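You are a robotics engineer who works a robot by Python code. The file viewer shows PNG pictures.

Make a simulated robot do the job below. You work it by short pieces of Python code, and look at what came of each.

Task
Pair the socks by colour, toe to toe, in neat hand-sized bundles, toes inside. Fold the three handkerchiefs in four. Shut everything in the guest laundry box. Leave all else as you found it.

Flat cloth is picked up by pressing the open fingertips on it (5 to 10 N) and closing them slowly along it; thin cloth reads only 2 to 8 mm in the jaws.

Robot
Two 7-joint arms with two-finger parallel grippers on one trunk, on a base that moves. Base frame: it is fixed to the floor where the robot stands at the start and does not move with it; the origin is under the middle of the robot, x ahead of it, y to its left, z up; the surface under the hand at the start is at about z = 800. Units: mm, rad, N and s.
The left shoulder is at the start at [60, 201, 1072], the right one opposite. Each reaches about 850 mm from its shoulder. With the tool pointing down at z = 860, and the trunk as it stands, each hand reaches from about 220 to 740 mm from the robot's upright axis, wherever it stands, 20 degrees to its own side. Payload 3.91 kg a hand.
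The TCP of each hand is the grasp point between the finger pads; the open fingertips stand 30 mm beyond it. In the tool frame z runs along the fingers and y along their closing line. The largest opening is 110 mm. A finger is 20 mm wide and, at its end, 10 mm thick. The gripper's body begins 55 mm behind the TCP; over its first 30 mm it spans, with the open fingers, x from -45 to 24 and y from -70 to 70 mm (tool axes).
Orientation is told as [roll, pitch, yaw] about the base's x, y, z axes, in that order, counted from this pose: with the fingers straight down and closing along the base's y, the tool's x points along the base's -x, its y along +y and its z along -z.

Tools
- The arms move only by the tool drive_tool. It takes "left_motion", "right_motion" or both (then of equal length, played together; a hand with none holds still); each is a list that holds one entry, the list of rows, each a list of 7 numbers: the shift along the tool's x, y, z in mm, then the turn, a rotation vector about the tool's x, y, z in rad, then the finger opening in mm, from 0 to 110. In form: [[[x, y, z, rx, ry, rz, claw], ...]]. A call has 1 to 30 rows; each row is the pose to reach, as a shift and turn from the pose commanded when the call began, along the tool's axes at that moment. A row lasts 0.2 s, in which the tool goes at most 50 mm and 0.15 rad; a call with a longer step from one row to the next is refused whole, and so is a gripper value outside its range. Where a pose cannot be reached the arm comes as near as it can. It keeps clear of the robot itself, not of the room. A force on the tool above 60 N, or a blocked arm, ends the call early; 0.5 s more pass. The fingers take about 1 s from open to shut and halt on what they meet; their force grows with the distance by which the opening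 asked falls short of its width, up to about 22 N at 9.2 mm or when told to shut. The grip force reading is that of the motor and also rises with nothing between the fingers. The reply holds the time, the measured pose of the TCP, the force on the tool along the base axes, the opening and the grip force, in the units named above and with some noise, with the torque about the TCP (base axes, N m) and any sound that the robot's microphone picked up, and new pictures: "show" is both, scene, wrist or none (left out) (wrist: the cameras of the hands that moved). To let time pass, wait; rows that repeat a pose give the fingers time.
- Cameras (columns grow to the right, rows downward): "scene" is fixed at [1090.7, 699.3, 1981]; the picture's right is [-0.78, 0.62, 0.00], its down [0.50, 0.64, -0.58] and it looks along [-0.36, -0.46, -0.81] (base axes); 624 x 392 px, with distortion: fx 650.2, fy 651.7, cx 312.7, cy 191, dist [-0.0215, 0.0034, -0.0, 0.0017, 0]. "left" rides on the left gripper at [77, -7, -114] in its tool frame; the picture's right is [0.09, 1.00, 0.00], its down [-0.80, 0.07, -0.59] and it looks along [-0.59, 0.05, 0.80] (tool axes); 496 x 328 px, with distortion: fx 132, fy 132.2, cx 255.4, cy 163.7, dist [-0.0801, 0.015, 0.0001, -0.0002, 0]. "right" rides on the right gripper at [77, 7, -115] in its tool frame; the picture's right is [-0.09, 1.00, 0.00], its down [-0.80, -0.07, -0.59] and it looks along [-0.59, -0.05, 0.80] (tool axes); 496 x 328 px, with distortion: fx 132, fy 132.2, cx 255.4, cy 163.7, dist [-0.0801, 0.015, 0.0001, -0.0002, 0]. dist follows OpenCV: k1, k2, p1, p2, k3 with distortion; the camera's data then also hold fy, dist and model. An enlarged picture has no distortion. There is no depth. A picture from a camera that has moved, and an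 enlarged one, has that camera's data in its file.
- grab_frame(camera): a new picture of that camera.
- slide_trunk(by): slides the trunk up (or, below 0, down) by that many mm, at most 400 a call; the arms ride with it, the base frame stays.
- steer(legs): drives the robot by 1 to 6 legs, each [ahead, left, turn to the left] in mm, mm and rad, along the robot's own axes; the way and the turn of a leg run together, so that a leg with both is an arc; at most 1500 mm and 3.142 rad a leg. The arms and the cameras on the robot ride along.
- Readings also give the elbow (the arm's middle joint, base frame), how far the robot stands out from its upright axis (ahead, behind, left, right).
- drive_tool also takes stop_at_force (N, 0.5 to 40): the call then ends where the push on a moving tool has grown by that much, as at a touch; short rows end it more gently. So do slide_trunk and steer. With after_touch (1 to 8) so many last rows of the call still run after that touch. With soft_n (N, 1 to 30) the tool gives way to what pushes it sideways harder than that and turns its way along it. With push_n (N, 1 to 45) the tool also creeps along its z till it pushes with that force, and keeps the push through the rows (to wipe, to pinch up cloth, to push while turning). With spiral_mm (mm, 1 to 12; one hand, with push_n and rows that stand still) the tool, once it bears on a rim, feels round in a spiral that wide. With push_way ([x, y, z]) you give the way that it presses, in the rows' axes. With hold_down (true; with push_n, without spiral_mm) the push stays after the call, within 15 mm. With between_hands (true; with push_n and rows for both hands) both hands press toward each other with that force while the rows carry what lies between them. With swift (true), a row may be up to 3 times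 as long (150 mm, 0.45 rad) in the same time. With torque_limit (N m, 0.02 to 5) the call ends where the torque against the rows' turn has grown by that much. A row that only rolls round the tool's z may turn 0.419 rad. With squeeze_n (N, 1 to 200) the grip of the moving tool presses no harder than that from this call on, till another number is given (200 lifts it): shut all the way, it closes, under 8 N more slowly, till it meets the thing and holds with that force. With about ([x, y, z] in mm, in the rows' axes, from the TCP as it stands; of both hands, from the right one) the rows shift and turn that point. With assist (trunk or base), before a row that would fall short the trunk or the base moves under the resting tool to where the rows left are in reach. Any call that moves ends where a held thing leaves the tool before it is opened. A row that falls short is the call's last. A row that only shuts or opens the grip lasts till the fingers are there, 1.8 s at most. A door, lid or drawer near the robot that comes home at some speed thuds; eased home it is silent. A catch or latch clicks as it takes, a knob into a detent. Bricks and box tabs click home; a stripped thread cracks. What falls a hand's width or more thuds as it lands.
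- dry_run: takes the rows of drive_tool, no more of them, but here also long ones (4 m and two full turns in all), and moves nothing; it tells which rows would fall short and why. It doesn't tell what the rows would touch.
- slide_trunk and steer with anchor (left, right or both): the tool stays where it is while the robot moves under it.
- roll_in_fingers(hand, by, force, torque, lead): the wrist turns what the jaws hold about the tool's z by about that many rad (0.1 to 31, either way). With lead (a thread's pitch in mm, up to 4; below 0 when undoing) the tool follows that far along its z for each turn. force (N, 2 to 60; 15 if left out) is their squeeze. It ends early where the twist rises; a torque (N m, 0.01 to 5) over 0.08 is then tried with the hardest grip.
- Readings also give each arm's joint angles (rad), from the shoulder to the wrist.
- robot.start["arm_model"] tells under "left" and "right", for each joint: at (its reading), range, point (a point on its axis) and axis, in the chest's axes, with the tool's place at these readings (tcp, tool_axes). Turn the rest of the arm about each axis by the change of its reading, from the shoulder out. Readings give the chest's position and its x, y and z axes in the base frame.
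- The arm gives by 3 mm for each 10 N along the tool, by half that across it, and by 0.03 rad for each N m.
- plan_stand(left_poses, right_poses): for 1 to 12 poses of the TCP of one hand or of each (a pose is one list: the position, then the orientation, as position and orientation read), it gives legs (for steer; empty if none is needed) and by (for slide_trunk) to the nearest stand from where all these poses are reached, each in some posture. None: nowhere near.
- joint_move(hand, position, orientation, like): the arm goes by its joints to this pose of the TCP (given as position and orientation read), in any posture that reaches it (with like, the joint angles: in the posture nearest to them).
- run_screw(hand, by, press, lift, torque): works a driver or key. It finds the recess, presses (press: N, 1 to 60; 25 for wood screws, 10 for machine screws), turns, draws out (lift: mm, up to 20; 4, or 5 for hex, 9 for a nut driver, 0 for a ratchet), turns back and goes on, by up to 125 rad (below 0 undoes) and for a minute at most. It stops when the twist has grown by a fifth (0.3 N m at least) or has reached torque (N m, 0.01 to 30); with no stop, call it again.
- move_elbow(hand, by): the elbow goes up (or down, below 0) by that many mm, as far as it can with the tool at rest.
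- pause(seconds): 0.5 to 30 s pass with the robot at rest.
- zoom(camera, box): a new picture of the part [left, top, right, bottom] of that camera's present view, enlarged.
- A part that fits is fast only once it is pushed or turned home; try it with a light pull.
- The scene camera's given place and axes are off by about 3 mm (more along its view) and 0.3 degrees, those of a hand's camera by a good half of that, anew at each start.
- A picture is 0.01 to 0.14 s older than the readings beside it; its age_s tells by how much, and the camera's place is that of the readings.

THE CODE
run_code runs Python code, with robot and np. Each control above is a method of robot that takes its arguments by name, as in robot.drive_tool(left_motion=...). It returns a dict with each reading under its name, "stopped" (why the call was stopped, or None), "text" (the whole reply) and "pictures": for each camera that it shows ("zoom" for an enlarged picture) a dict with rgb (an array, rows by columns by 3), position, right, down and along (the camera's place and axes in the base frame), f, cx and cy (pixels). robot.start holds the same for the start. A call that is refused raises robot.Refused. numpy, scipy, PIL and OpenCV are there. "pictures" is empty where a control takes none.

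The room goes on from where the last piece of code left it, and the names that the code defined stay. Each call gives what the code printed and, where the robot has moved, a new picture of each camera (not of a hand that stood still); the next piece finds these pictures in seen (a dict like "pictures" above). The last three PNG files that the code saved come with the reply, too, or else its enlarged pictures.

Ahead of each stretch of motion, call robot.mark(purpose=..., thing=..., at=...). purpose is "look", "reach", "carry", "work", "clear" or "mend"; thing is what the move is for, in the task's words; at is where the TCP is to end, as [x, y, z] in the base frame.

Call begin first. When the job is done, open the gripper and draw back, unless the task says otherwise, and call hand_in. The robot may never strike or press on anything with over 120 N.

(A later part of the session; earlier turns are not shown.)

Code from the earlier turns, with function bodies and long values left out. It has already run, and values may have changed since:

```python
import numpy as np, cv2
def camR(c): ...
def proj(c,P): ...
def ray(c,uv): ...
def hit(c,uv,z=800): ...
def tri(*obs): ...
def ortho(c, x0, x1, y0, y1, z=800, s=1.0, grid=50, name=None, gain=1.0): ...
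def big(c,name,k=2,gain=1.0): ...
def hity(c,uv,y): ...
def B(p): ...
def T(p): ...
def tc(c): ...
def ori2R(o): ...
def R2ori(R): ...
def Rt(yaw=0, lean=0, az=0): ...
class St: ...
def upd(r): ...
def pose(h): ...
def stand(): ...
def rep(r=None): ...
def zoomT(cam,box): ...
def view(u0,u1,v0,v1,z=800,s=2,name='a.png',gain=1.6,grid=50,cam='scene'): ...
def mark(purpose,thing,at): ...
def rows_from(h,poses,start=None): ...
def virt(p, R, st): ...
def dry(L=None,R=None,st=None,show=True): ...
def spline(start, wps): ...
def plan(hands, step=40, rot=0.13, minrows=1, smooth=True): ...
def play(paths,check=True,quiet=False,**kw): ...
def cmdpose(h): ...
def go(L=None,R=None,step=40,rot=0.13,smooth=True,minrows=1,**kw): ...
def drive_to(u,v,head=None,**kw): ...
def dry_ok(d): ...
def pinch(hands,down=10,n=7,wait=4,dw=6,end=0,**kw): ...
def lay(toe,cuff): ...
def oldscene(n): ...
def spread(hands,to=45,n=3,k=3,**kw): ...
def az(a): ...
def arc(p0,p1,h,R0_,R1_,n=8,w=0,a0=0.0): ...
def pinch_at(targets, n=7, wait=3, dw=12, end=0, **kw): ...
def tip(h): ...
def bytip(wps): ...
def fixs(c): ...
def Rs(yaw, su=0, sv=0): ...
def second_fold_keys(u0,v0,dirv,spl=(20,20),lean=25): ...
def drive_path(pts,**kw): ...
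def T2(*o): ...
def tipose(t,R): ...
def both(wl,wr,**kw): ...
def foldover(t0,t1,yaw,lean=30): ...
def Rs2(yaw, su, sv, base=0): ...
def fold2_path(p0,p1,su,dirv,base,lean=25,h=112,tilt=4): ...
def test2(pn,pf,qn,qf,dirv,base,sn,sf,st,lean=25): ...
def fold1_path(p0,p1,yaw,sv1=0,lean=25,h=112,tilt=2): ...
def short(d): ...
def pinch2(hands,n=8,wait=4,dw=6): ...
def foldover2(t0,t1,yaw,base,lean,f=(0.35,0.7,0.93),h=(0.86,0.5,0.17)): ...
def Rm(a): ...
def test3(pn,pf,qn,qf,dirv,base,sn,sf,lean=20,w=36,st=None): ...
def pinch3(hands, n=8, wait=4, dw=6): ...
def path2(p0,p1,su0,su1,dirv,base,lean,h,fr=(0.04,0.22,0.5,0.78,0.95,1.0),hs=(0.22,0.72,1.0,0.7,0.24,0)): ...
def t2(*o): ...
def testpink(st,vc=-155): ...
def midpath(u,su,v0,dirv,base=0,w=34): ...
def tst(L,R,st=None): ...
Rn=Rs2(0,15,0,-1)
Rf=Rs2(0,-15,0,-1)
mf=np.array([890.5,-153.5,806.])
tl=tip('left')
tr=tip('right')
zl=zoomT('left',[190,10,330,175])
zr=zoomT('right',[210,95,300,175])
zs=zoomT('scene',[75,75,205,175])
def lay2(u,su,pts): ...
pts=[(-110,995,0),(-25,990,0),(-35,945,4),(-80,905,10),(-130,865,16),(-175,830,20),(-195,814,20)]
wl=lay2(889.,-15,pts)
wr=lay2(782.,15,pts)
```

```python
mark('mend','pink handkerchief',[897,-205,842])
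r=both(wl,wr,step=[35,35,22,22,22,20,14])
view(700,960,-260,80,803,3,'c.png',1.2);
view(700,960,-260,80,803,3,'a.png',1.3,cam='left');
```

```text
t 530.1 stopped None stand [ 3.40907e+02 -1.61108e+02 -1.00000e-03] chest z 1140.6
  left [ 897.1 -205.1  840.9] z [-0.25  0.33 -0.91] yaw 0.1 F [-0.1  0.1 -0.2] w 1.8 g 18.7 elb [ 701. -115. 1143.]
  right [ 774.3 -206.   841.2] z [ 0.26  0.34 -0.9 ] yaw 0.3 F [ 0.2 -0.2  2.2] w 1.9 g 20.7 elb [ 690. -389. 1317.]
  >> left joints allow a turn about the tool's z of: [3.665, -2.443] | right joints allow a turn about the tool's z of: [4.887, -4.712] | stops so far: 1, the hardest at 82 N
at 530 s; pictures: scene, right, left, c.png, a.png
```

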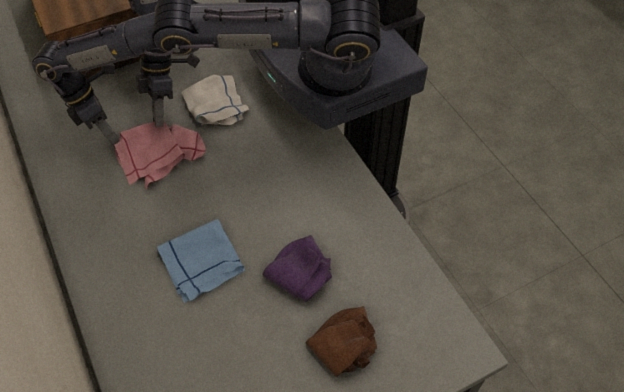

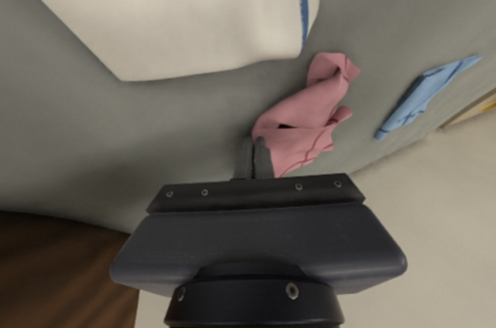

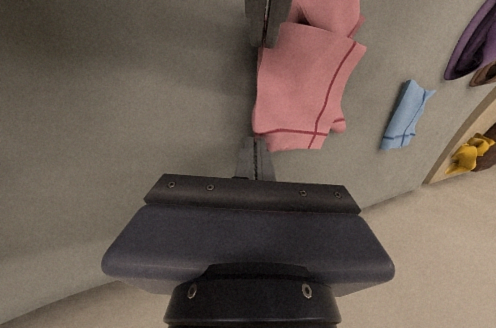

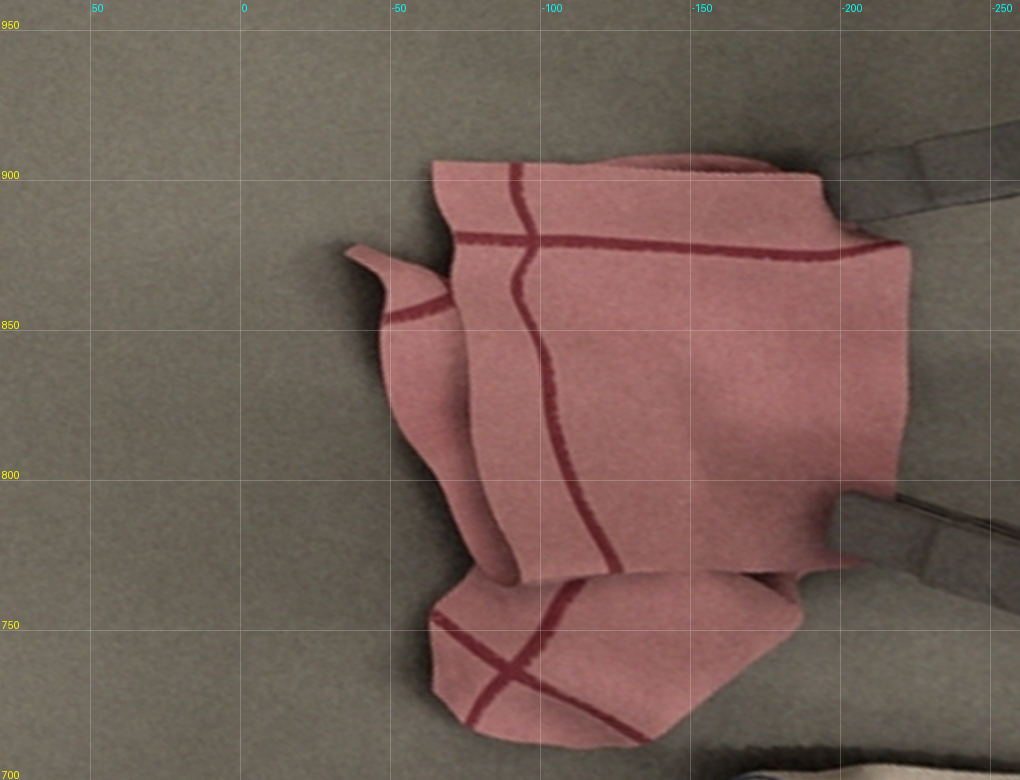

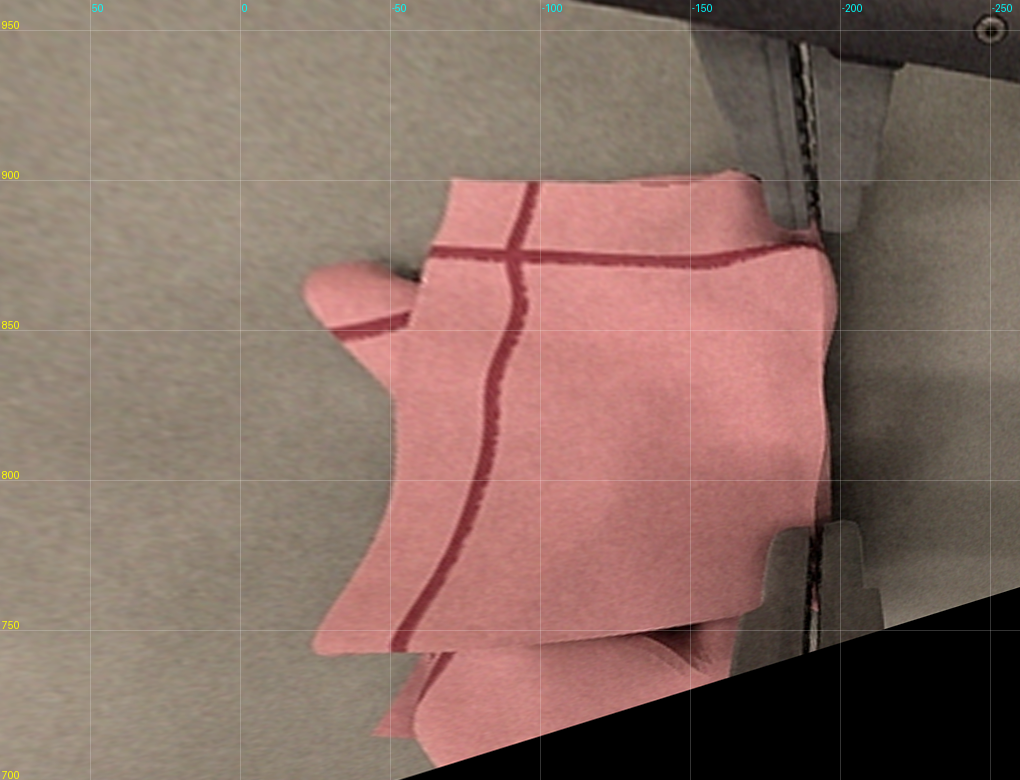

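```python
mark('mend','pink handkerchief',[880,-20,930])
tl=tip('left');tr=tip('right')
r=both([(tl+[0,-2,5],Rs2(0,-15,16,0),22)],[(tr+[0,-2,5],Rs2(0,15,16,0),22)],minrows=3,quiet=True)
wl=[(tl+[3,-8,40],Rs2(0,-14,10,0),26),(np.array([900.,-110,890]),Rs(-5,-8,0),34),(np.array([885.,10,890]),Rs(0,0,0),40)]
wr=[(tr+[-3,-8,40],Rs2(0,14,10,0),26),(np.array([785.,-200,890]),Rs(0,10,0),30),(np.array([830.,-170,900]),Rs(0,3,0),32)]
r=both(wl,wr,step=[16,35,35])
view(700,960,-230,20,803,4,'c.png',1.2);
zl=zoomT('left',[130,50,270,175]);big(zl,'a.png',2,1.3)
zr=zoomT('right',[230,50,370,175]);big(zr,'b.png',2,1.2)
```

```text
t 535.1 stopped None stand [ 3.40907e+02 -1.61108e+02 -1.00000e-03] chest z 1140.2
  left [884.3   9.9 918.7] z [ 0. -0. -1.] yaw 0.1 F [-0.5  0.1 -0.2] w 38.4 g 0.0 elb [ 669.   90. 1340.]
  right [ 828.2 -169.9  930.4] z [ 0.05  0.   -1.  ] yaw 0.1 F [ 0.1  0.3 -0.1] w 31.2 g 0.0 elb [ 599. -198. 1360.]
  >> left joints allow a turn about the tool's z of: [3.665, -3.316] | right joints allow a turn about the tool's z of: [3.316, -4.189] | stops so far: 1, the hardest at 82 N
at 535 s; pictures: scene, right, left, c.png, a.png, b.png
```

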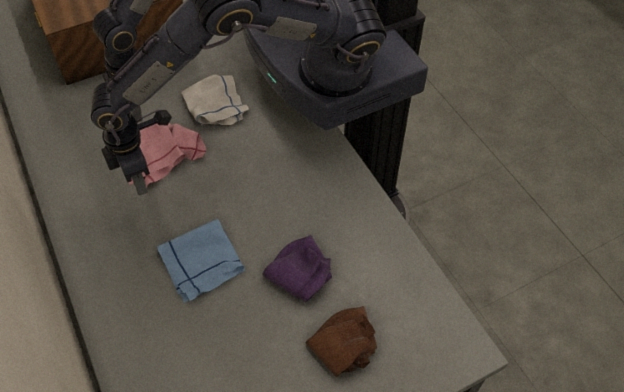

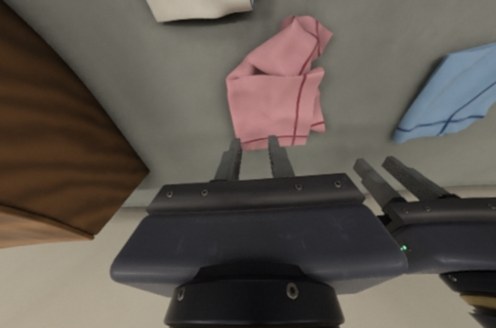

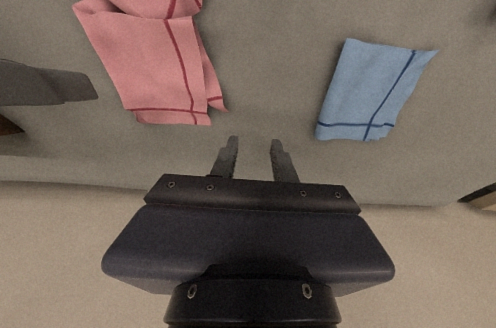

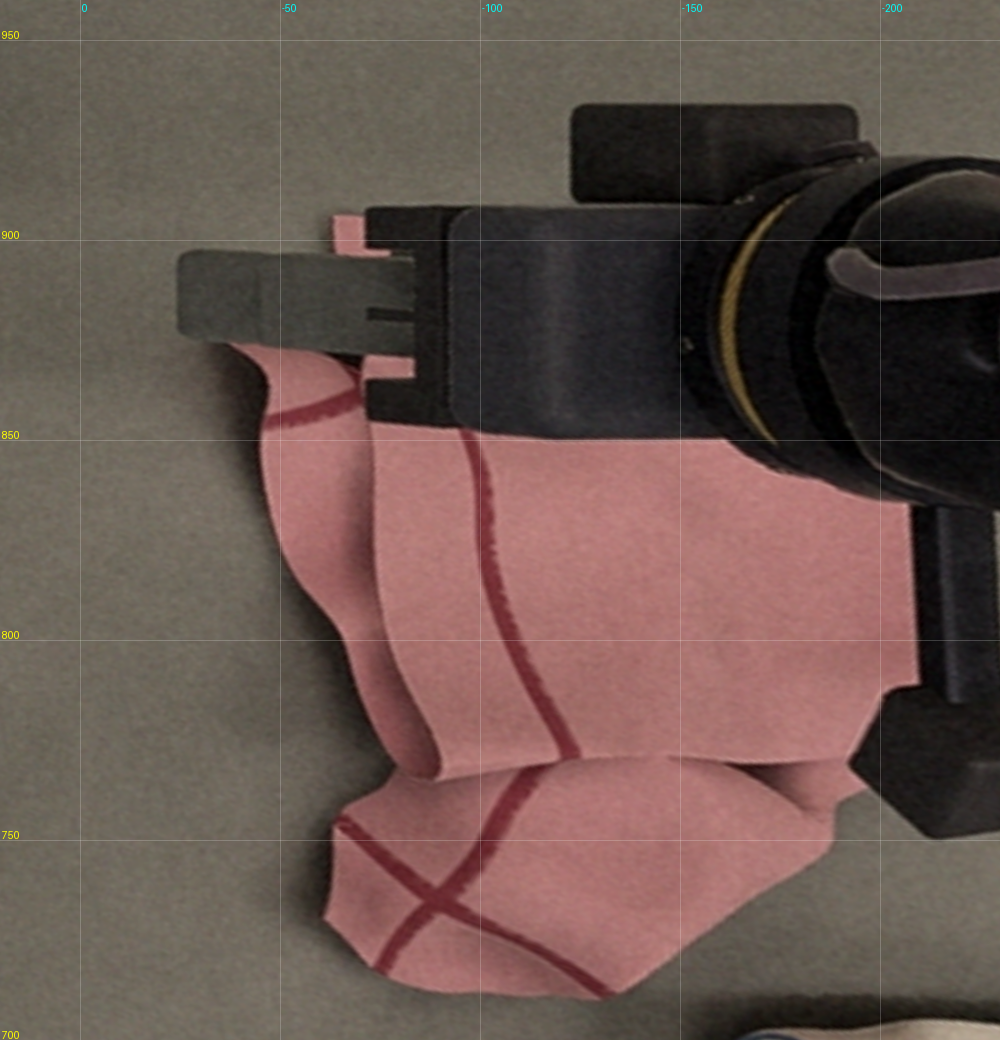

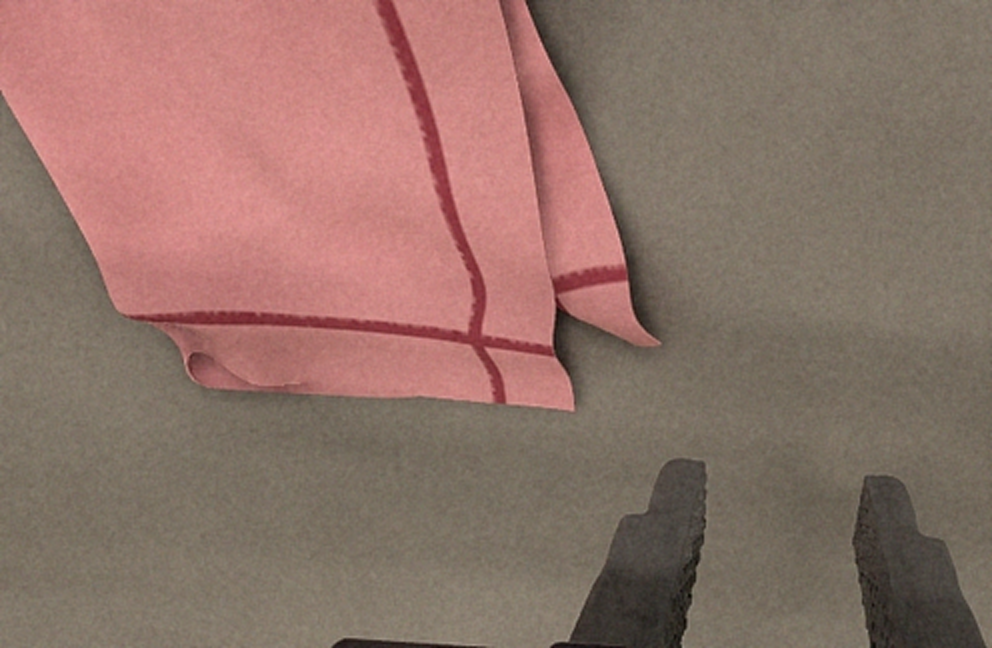

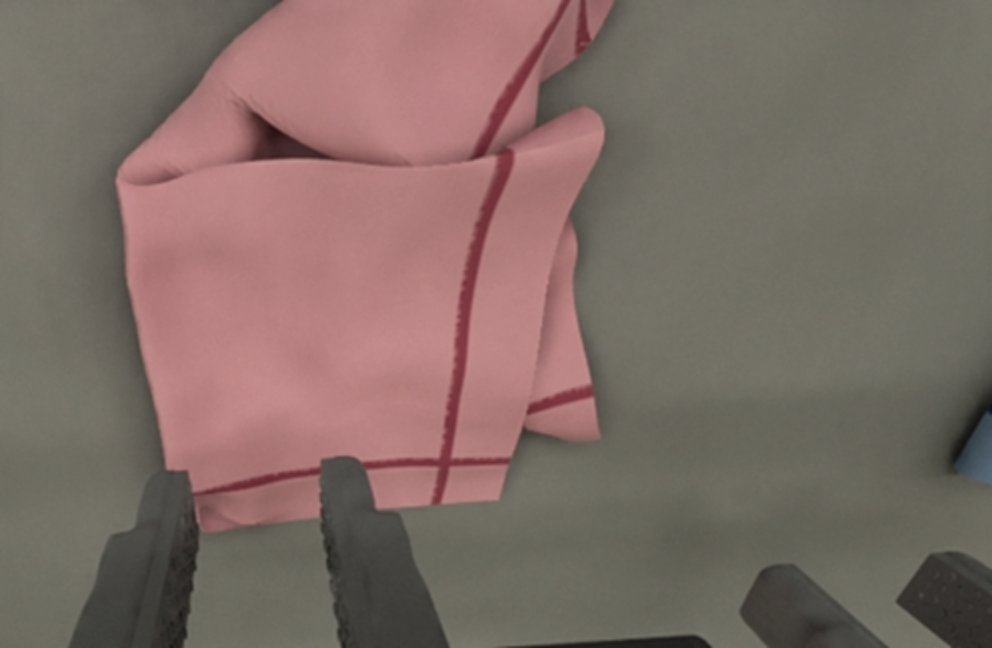

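```python
for nm,a,b in (('A tip',(574,409),(499,498)),('A stripe end side',(555,351),(510,461)),('A cross',(477,341),(445,464)),('A stripe end top',(500,403),(437,503)),('D tip',(661,344),(600,438)),('D stripe end side',(627,272),(592,391)),('D stripe in',(556,286),(530,408))):
    print(nm,t2((zl,a),(zr,b)))
zl2=zoomT('left',[185,70,245,135]);big(zl2,'a.png',2,1.4)
zs=zoomT('scene',[120,150,190,195]);big(zs,'c.png',2,1.4)
```

```text
A tip (array([897.3, -69.2, 803.7]), array([1.3, 1.3]))
A stripe end side (array([874.2, -70.8, 812.2]), array([0.9, 0.9]))
A cross (array([873.3, -97. , 812. ]), array([0.9, 0.9]))
A stripe end top (array([897.2, -96.4, 804.2]), array([1.4, 1.4]))
D tip (array([869.3, -34.9, 808.7]), array([1.2, 1.2]))
D stripe end side (array([847.4, -44.7, 811.9]), array([0.8, 0.8]))
D stripe in (array([852.6, -67.3, 812.8]), array([1.7, 1.7]))
at 535 s; pictures: a.png, c.png
```

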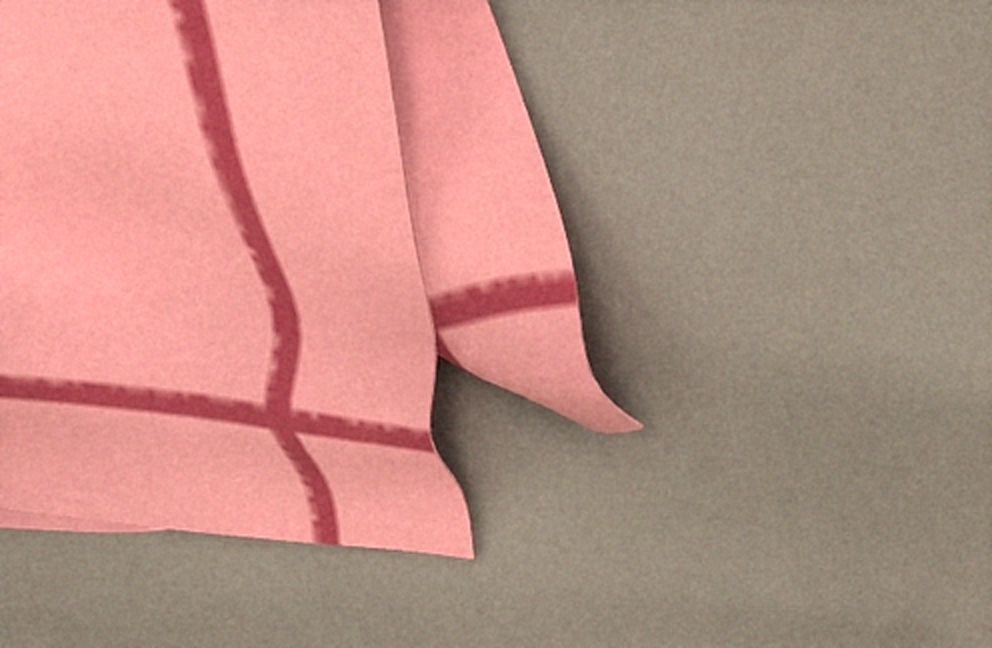

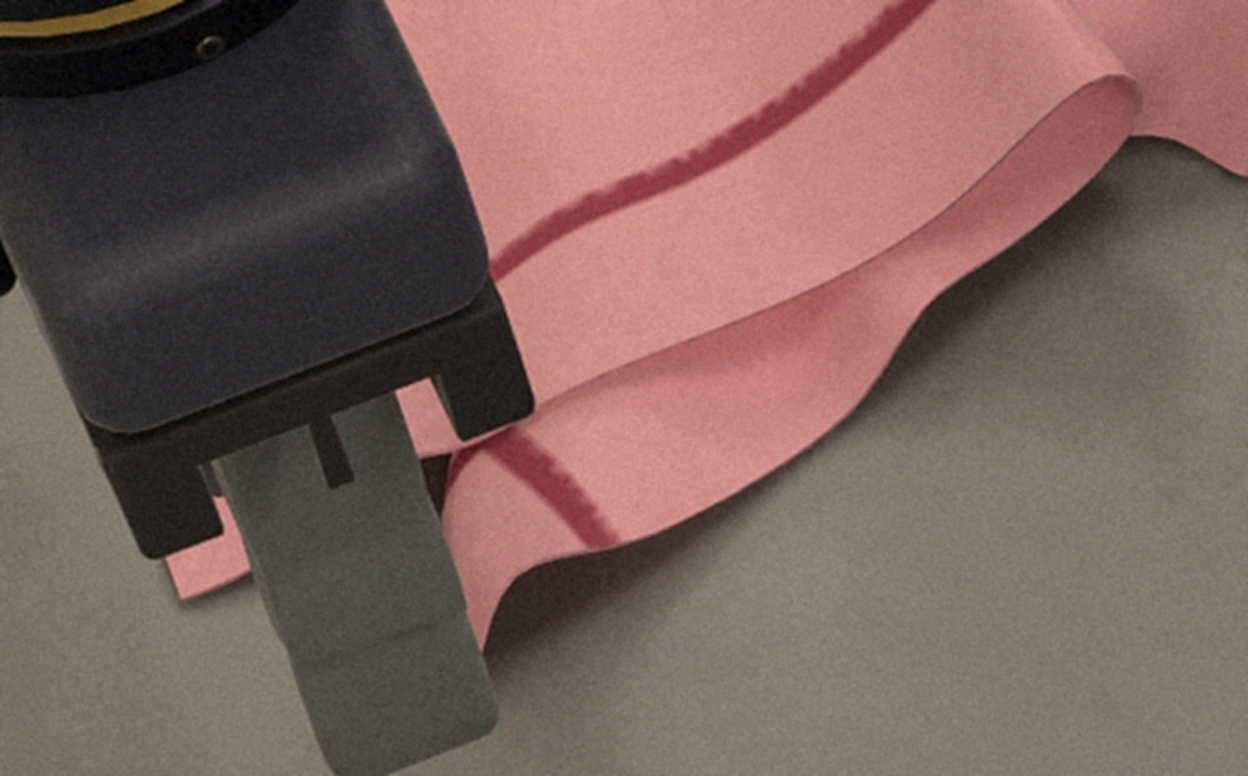

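```python
RA=Rs2(0,0,-2.5,1);pA=np.array([881.5,-81,803.2])
mark('mend','pink handkerchief',pA+[0,0,29])
wl=[(np.array([860.,70,885]),Rs2(0,0,-8,12),30),(np.array([845.,75,875]),Rs2(0,0,-10,18),26),(np.array([845.,75,875]),Rs2(0,0,-10,18),26)]
wr=[(pA+[-8,-20,60],RA,28),(pA+[0,0,18],RA,28),(pA,RA,28)]
r=both(wl,wr,step=[35,22,7],quiet=True)
r=pinch2(['right'],n=7,wait=3,dw=7)
zr=zoomT('right',[205,90,305,175]);big(zr,'b.png',2,1.3)
zl=zoomT('left',[90,60,230,175]);big(zl,'a.png',2,1.3)
```

```text
t 544.9 stopped None stand [ 3.40907e+02 -1.61108e+02 -1.00000e-03] chest z 1140.2
  left [843.4  80.1 904.8] z [ 0.05 -0.17 -0.98] yaw 18.2 F [-0.5  0.  -0.1] w 25.4 g 0.1 elb [ 638.  160. 1349.]
  right [882.4 -79.9 831. ] z [ 0.   -0.05 -1.  ] yaw 0.9 F [-0.2 -0.4  7.8] w 8.5 g 3.4 elb [ 644. -145. 1228.]
  >> right joints allow a turn about the tool's z of: [2.967, -3.84] | stops so far: 1, the hardest at 82 N
['left_mean force: [-0.3, -0.03, -0.11]', 'right_mean force: [-0.02, -0.12, 6.75]']
at 545 s; pictures: scene, right, left, b.png, a.png
```

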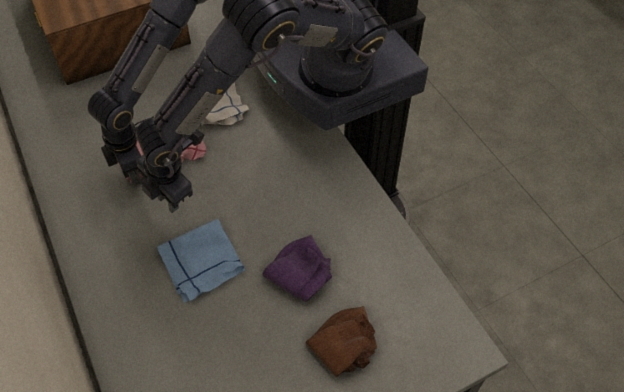

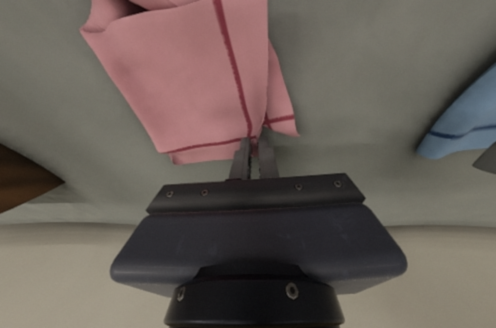

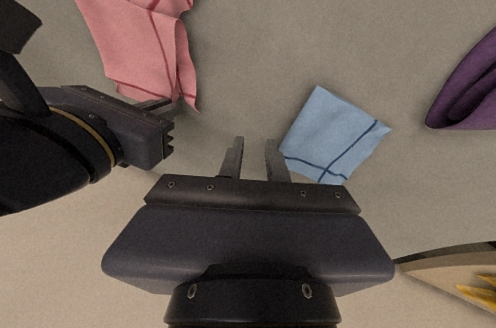

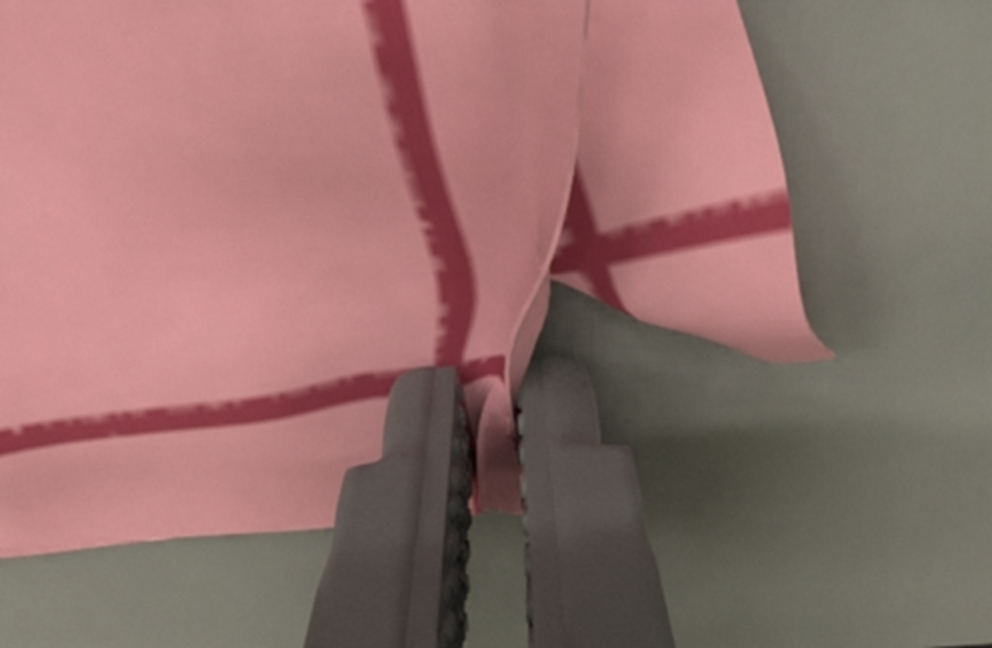

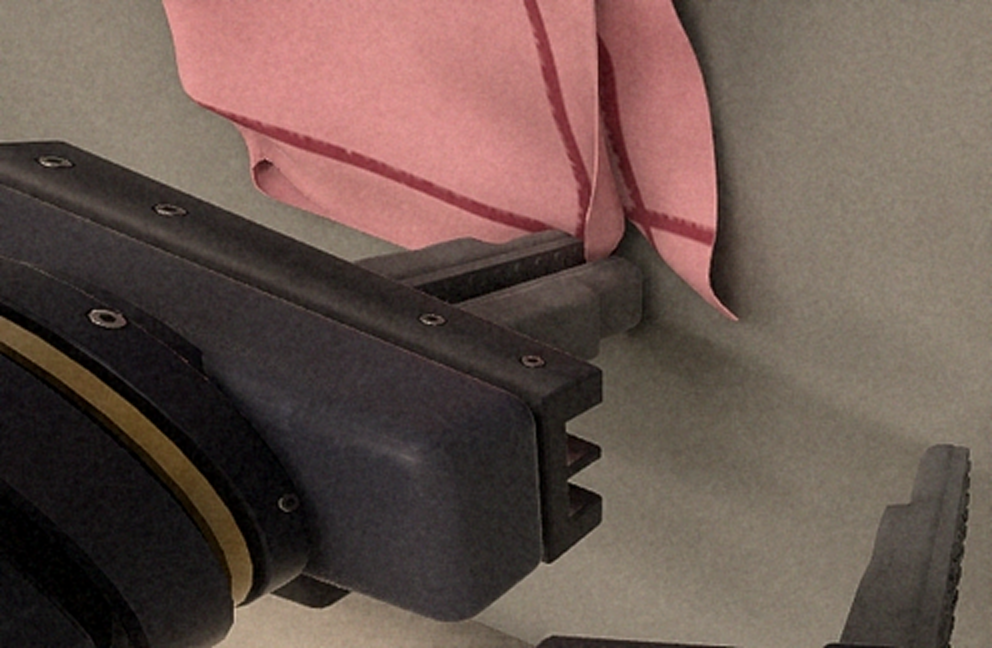

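```python
r=upd(robot.drive_tool(right_motion=[[[0,0,-1.5,0,0,0,9]]+[[0,0,-2.5,0,0,0,0]]*3]));rep(r)
zr=zoomT('right',[205,90,305,175]);big(zr,'b.png',2,1.3)
```

```text
t 545.8 stopped None stand [ 3.40907e+02 -1.61108e+02 -1.00000e-03] chest z 1140.2
  left [843.4  80.1 904.9] z [ 0.05 -0.17 -0.98] yaw 18.2 F [-0.2 -0.  -0.2] w 25.4 g 0.1 elb [ 638.  160. 1349.]
  right [882.1 -80.  831.2] z [ 0.   -0.05 -1.  ] yaw 0.9 F [ 0.1 -0.2  4. ] w 2.2 g 11.7 elb [ 643. -145. 1229.]
  >> right joints allow a turn about the tool's z of: [2.967, -3.84] | stops so far: 1, the hardest at 82 N
at 546 s; pictures: scene, right, b.png
```

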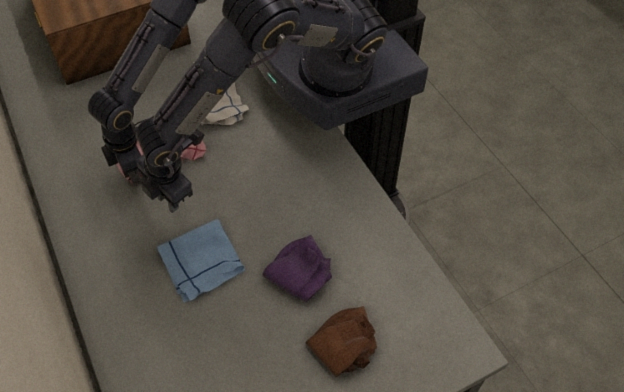

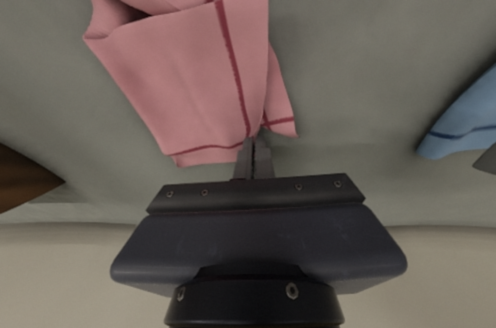

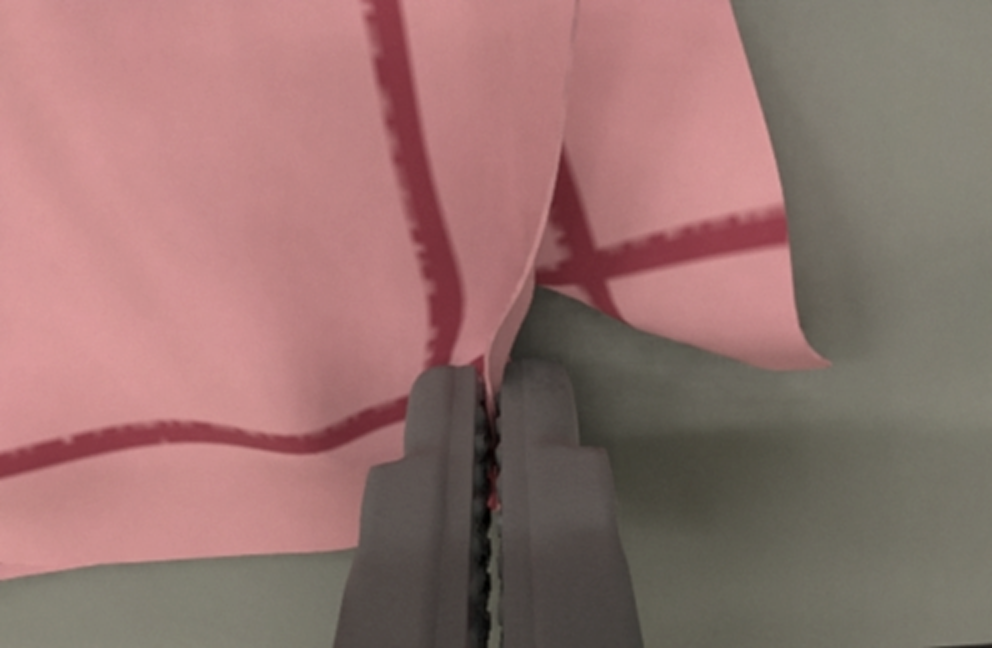

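```python
mark('mend','pink handkerchief',[853,-53,870])
tr=tip('right');RD=Rs2(0,0,-4,21)
wr=[(tr+[-2,-2,18],RA,0),(np.array([860.,-120,862]),Rs2(0,0,18,-5),0),(np.array([835.,-165,876]),Rs2(0,0,33,-10),0),(np.array([835.,-166,876]),Rs2(0,0,33,-10),0)]
wl=[(np.array([845.,75,875]),Rs2(0,0,-10,18),26),(np.array([845.,50,872]),Rs2(0,0,-10,19),26),(np.array([848.,-10,860]),Rs2(0,0,-6,21),27),(np.array([851.,-45,838]),RD,28)]
r=both(wl,wr,step=[12,30,35,25])
view(790,900,-110,-10,808,6,'a.png',1.4,cam='left');
zr=zoomT('right',[240,80,380,175]);big(zr,'b.png',2,1.3)
zl=zoomT('left',[190,70,310,175]);big(zl,'c.png',2,1.3)
```

```text
t 548.8 stopped None stand [ 3.40907e+02 -1.61108e+02 -1.00000e-03] chest z 1140.2
  left [849.3 -43.  868.2] z [ 0.02 -0.06 -1.  ] yaw 20.7 F [-0.4  0.  -0.4] w 28.5 g 0.2 elb [ 681.   45. 1330.]
  right [ 832.  -182.5  899.8] z [ 0.09  0.54 -0.83] yaw -10.2 F [ 0.1  0.2 -0.2] w 2.2 g 11.9 elb [ 675. -381. 1339.]
  >> left joints allow a turn about the tool's z of: [4.363, -3.316] | right joints allow a turn about the tool's z of: [3.665, -4.014] | stops so far: 1, the hardest at 82 N
at 549 s; pictures: scene, right, left, a.png, b.png, c.png
```

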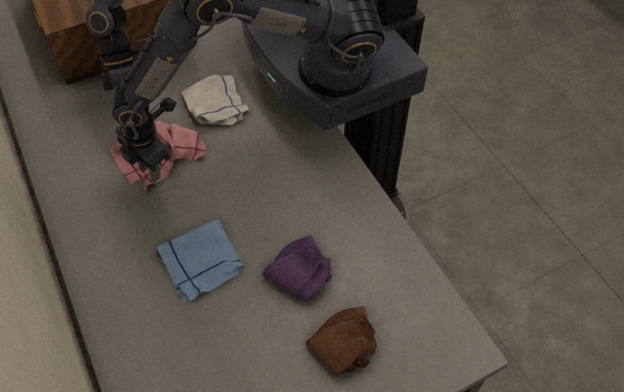

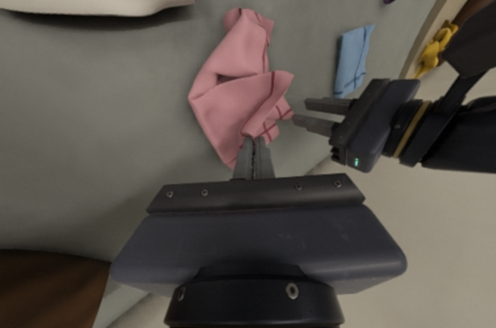

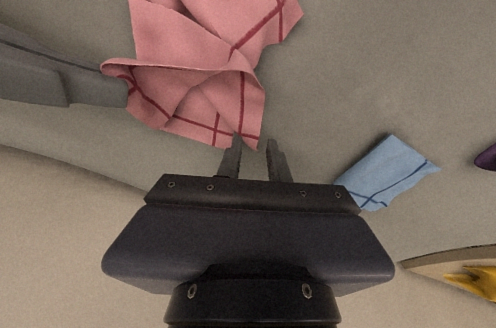

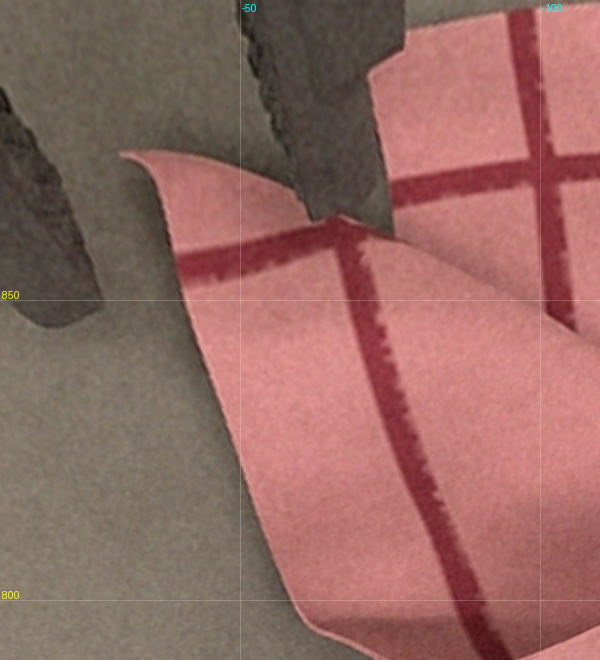

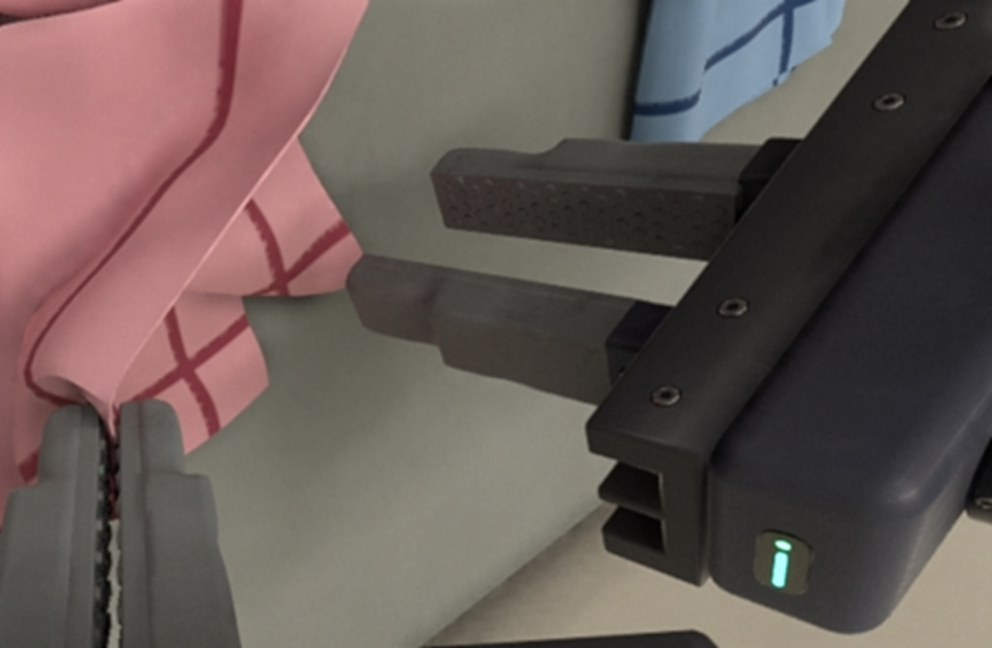

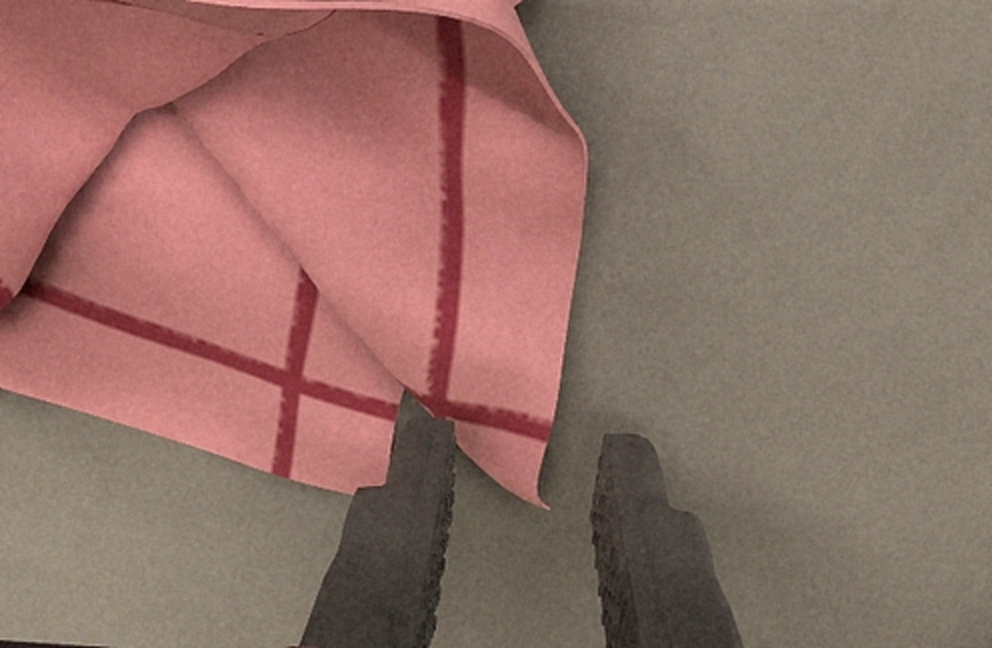

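```python
RD=Rs2(0,0,-3.5,19);pD=np.array([846.,-54,803.6])
mark('mend','pink handkerchief',pD+[0,0,29])
r=go(L=bytip([(pD+[0,1,16],RD,28),(pD,RD,28)]),step=[14,6],quiet=True)
r=pinch2(['left'],n=6,wait=3,dw=7)
zl=zoomT('left',[205,80,305,175]);big(zl,'c.png',2,1.3)
zr=zoomT('right',[250,90,330,150]);big(zr,'b.png',2,1.3)
```

```text
t 557.2 stopped None stand [ 3.40907e+02 -1.61108e+02 -1.00000e-03] chest z 1140.2
  left [846.6 -52.7 831.2] z [ 0.02 -0.06 -1.  ] yaw 19.3 F [0.1 0.3 6.3] w 8.2 g 2.2 elb [ 697.   33. 1305.]
  right [ 831.6 -183.   900.2] z [ 0.09  0.54 -0.83] yaw -10.2 F [ 0.1  0.1 -0.3] w 2.2 g 11.6 elb [ 674. -381. 1340.]
  >> left joints allow a turn about the tool's z of: [4.363, -3.316] | stops so far: 1, the hardest at 82 N
['left_mean force: [-0.71, 0.35, 5.89]', 'right_mean force: [0.1, 0.06, -0.33]']
at 557 s; pictures: scene, left, c.png, b.png
```

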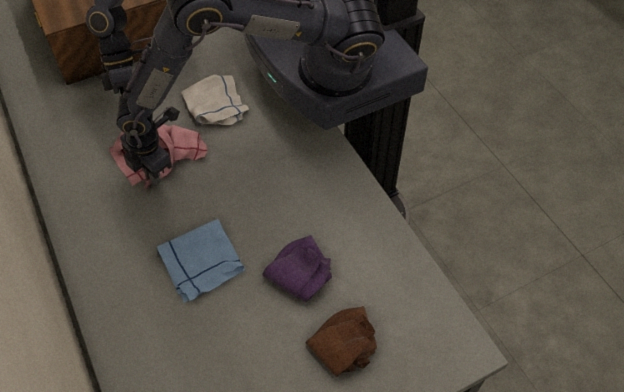

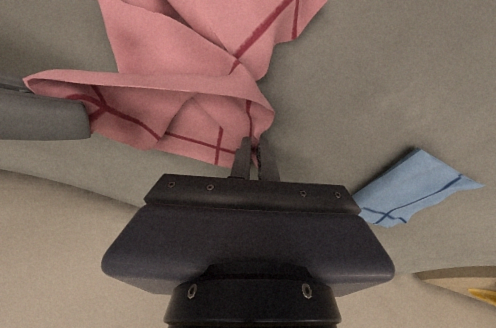

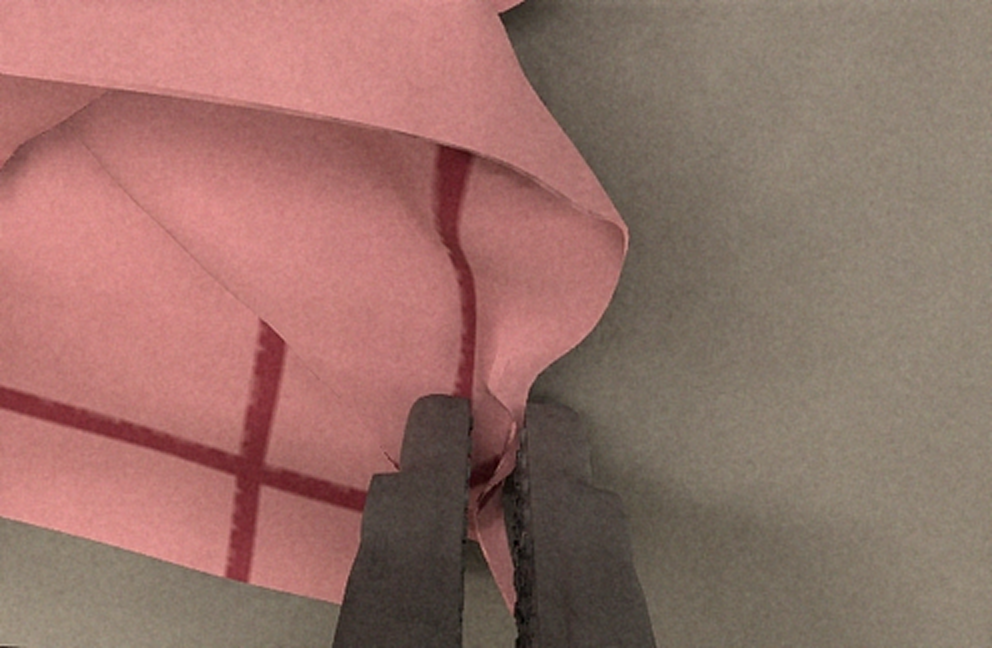

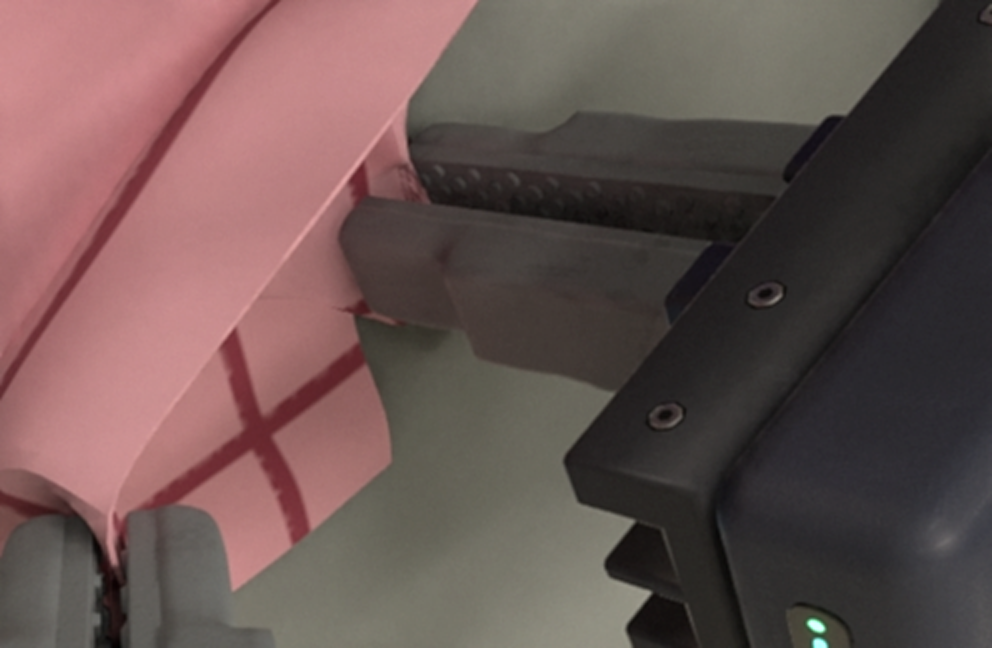

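```python
r=upd(robot.drive_tool(left_motion=[[[0,0,-1.0,0,0,0,9]]+[[0,0,-2.0,0,0,0,0]]*4]));rep(r)
zl=zoomT('left',[205,80,305,175]);big(zl,'c.png',2,1.3)
```

```text
t 558.3 stopped None stand [ 3.40907e+02 -1.61108e+02 -1.00000e-03] chest z 1140.2
  left [845.9 -52.3 831.7] z [ 0.02 -0.06 -1.  ] yaw 19.3 F [-0.4 -0.4  1.2] w 1.9 g 22.3 elb [ 697.   33. 1305.]
  right [ 831.6 -183.   900.3] z [ 0.09  0.54 -0.83] yaw -10.2 F [ 0.1  0.  -0.3] w 2.2 g 11.2 elb [ 674. -381. 1340.]
  >> left joints allow a turn about the tool's z of: [4.363, -3.316] | stops so far: 1, the hardest at 82 N
at 558 s; pictures: scene, left, c.png
```

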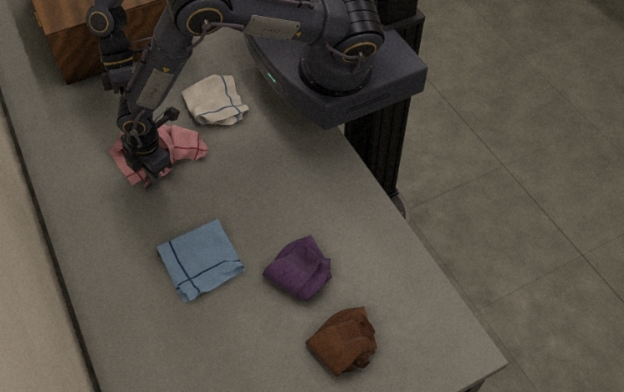

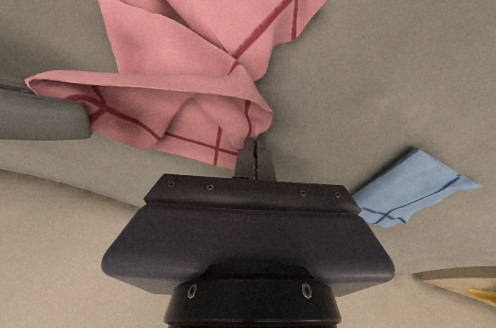

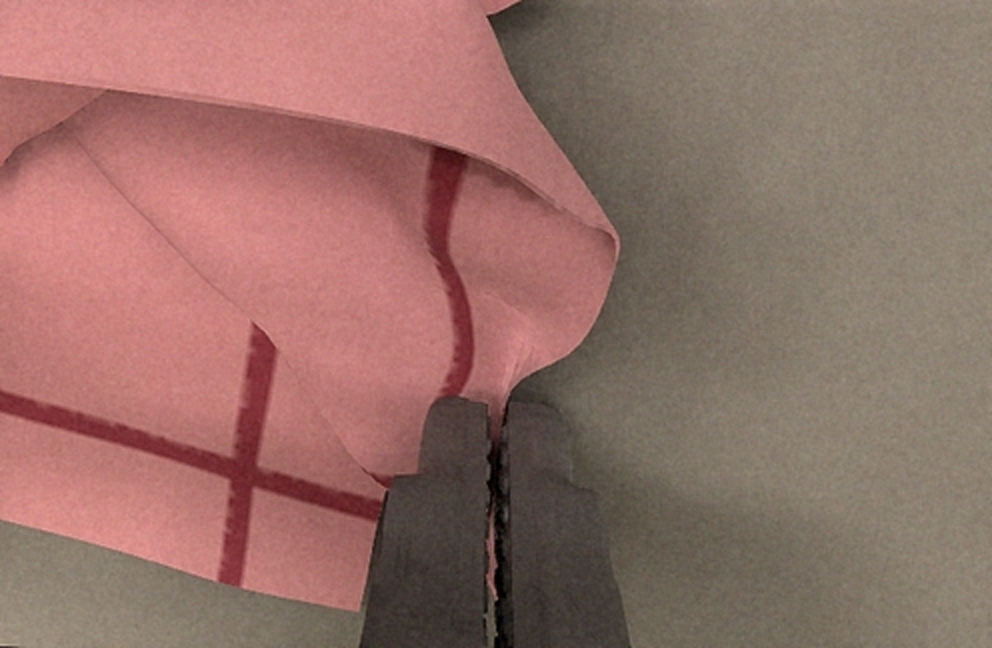

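```python
mark('work','pink handkerchief',[915,-20,1150])
tl=tip('left');tr=tip('right')
wl=[(tl+[0,3,25],RD,0),(np.array([860.,-25,930]),Rs(45,0,-8),0),(np.array([895.,-22,1040]),Rs(78,6,-8),0),(np.array([915.,-22,1120]),Rs(90,10,-8),0)]
wr=[(tr+[0,-5,12],Rs2(0,0,30,-12),0),(np.array([850.,-210,945]),Rs(-42,0,20),0),(np.array([895.,-238,1045]),Rs(-78,6,12),0),(np.array([915.,-248,1120]),Rs(-90,10,8),0)]
r=both(wl,wr,step=[14,32,38,32])
zs=zoomT('scene',[0,0,200,190]);big(zs,'b.png',2,1.2)
```

```text
t 561.6 stopped None stand [ 3.40907e+02 -1.61108e+02 -1.00000e-03] chest z 1140.9
  left [ 910.1  -18.5 1148.8] z [ 0.17 -0.14 -0.98] yaw 91.3 F [-0.4 -2.4 -0.4] w 1.9 g 22.2 elb [ 573.   53. 1431.]
  right [ 909.9 -250.6 1149.8] z [ 0.18  0.14 -0.97] yaw -91.4 F [ 0.2  2.6 -0.4] w 2.2 g 11.6 elb [ 567. -253. 1415.]
  >> left joints allow a turn about the tool's z of: [5.236, -1.92] | right joints allow a turn about the tool's z of: [1.745, -5.061] | stops so far: 1, the hardest at 82 N
at 562 s; pictures: scene, right, left, b.png
```

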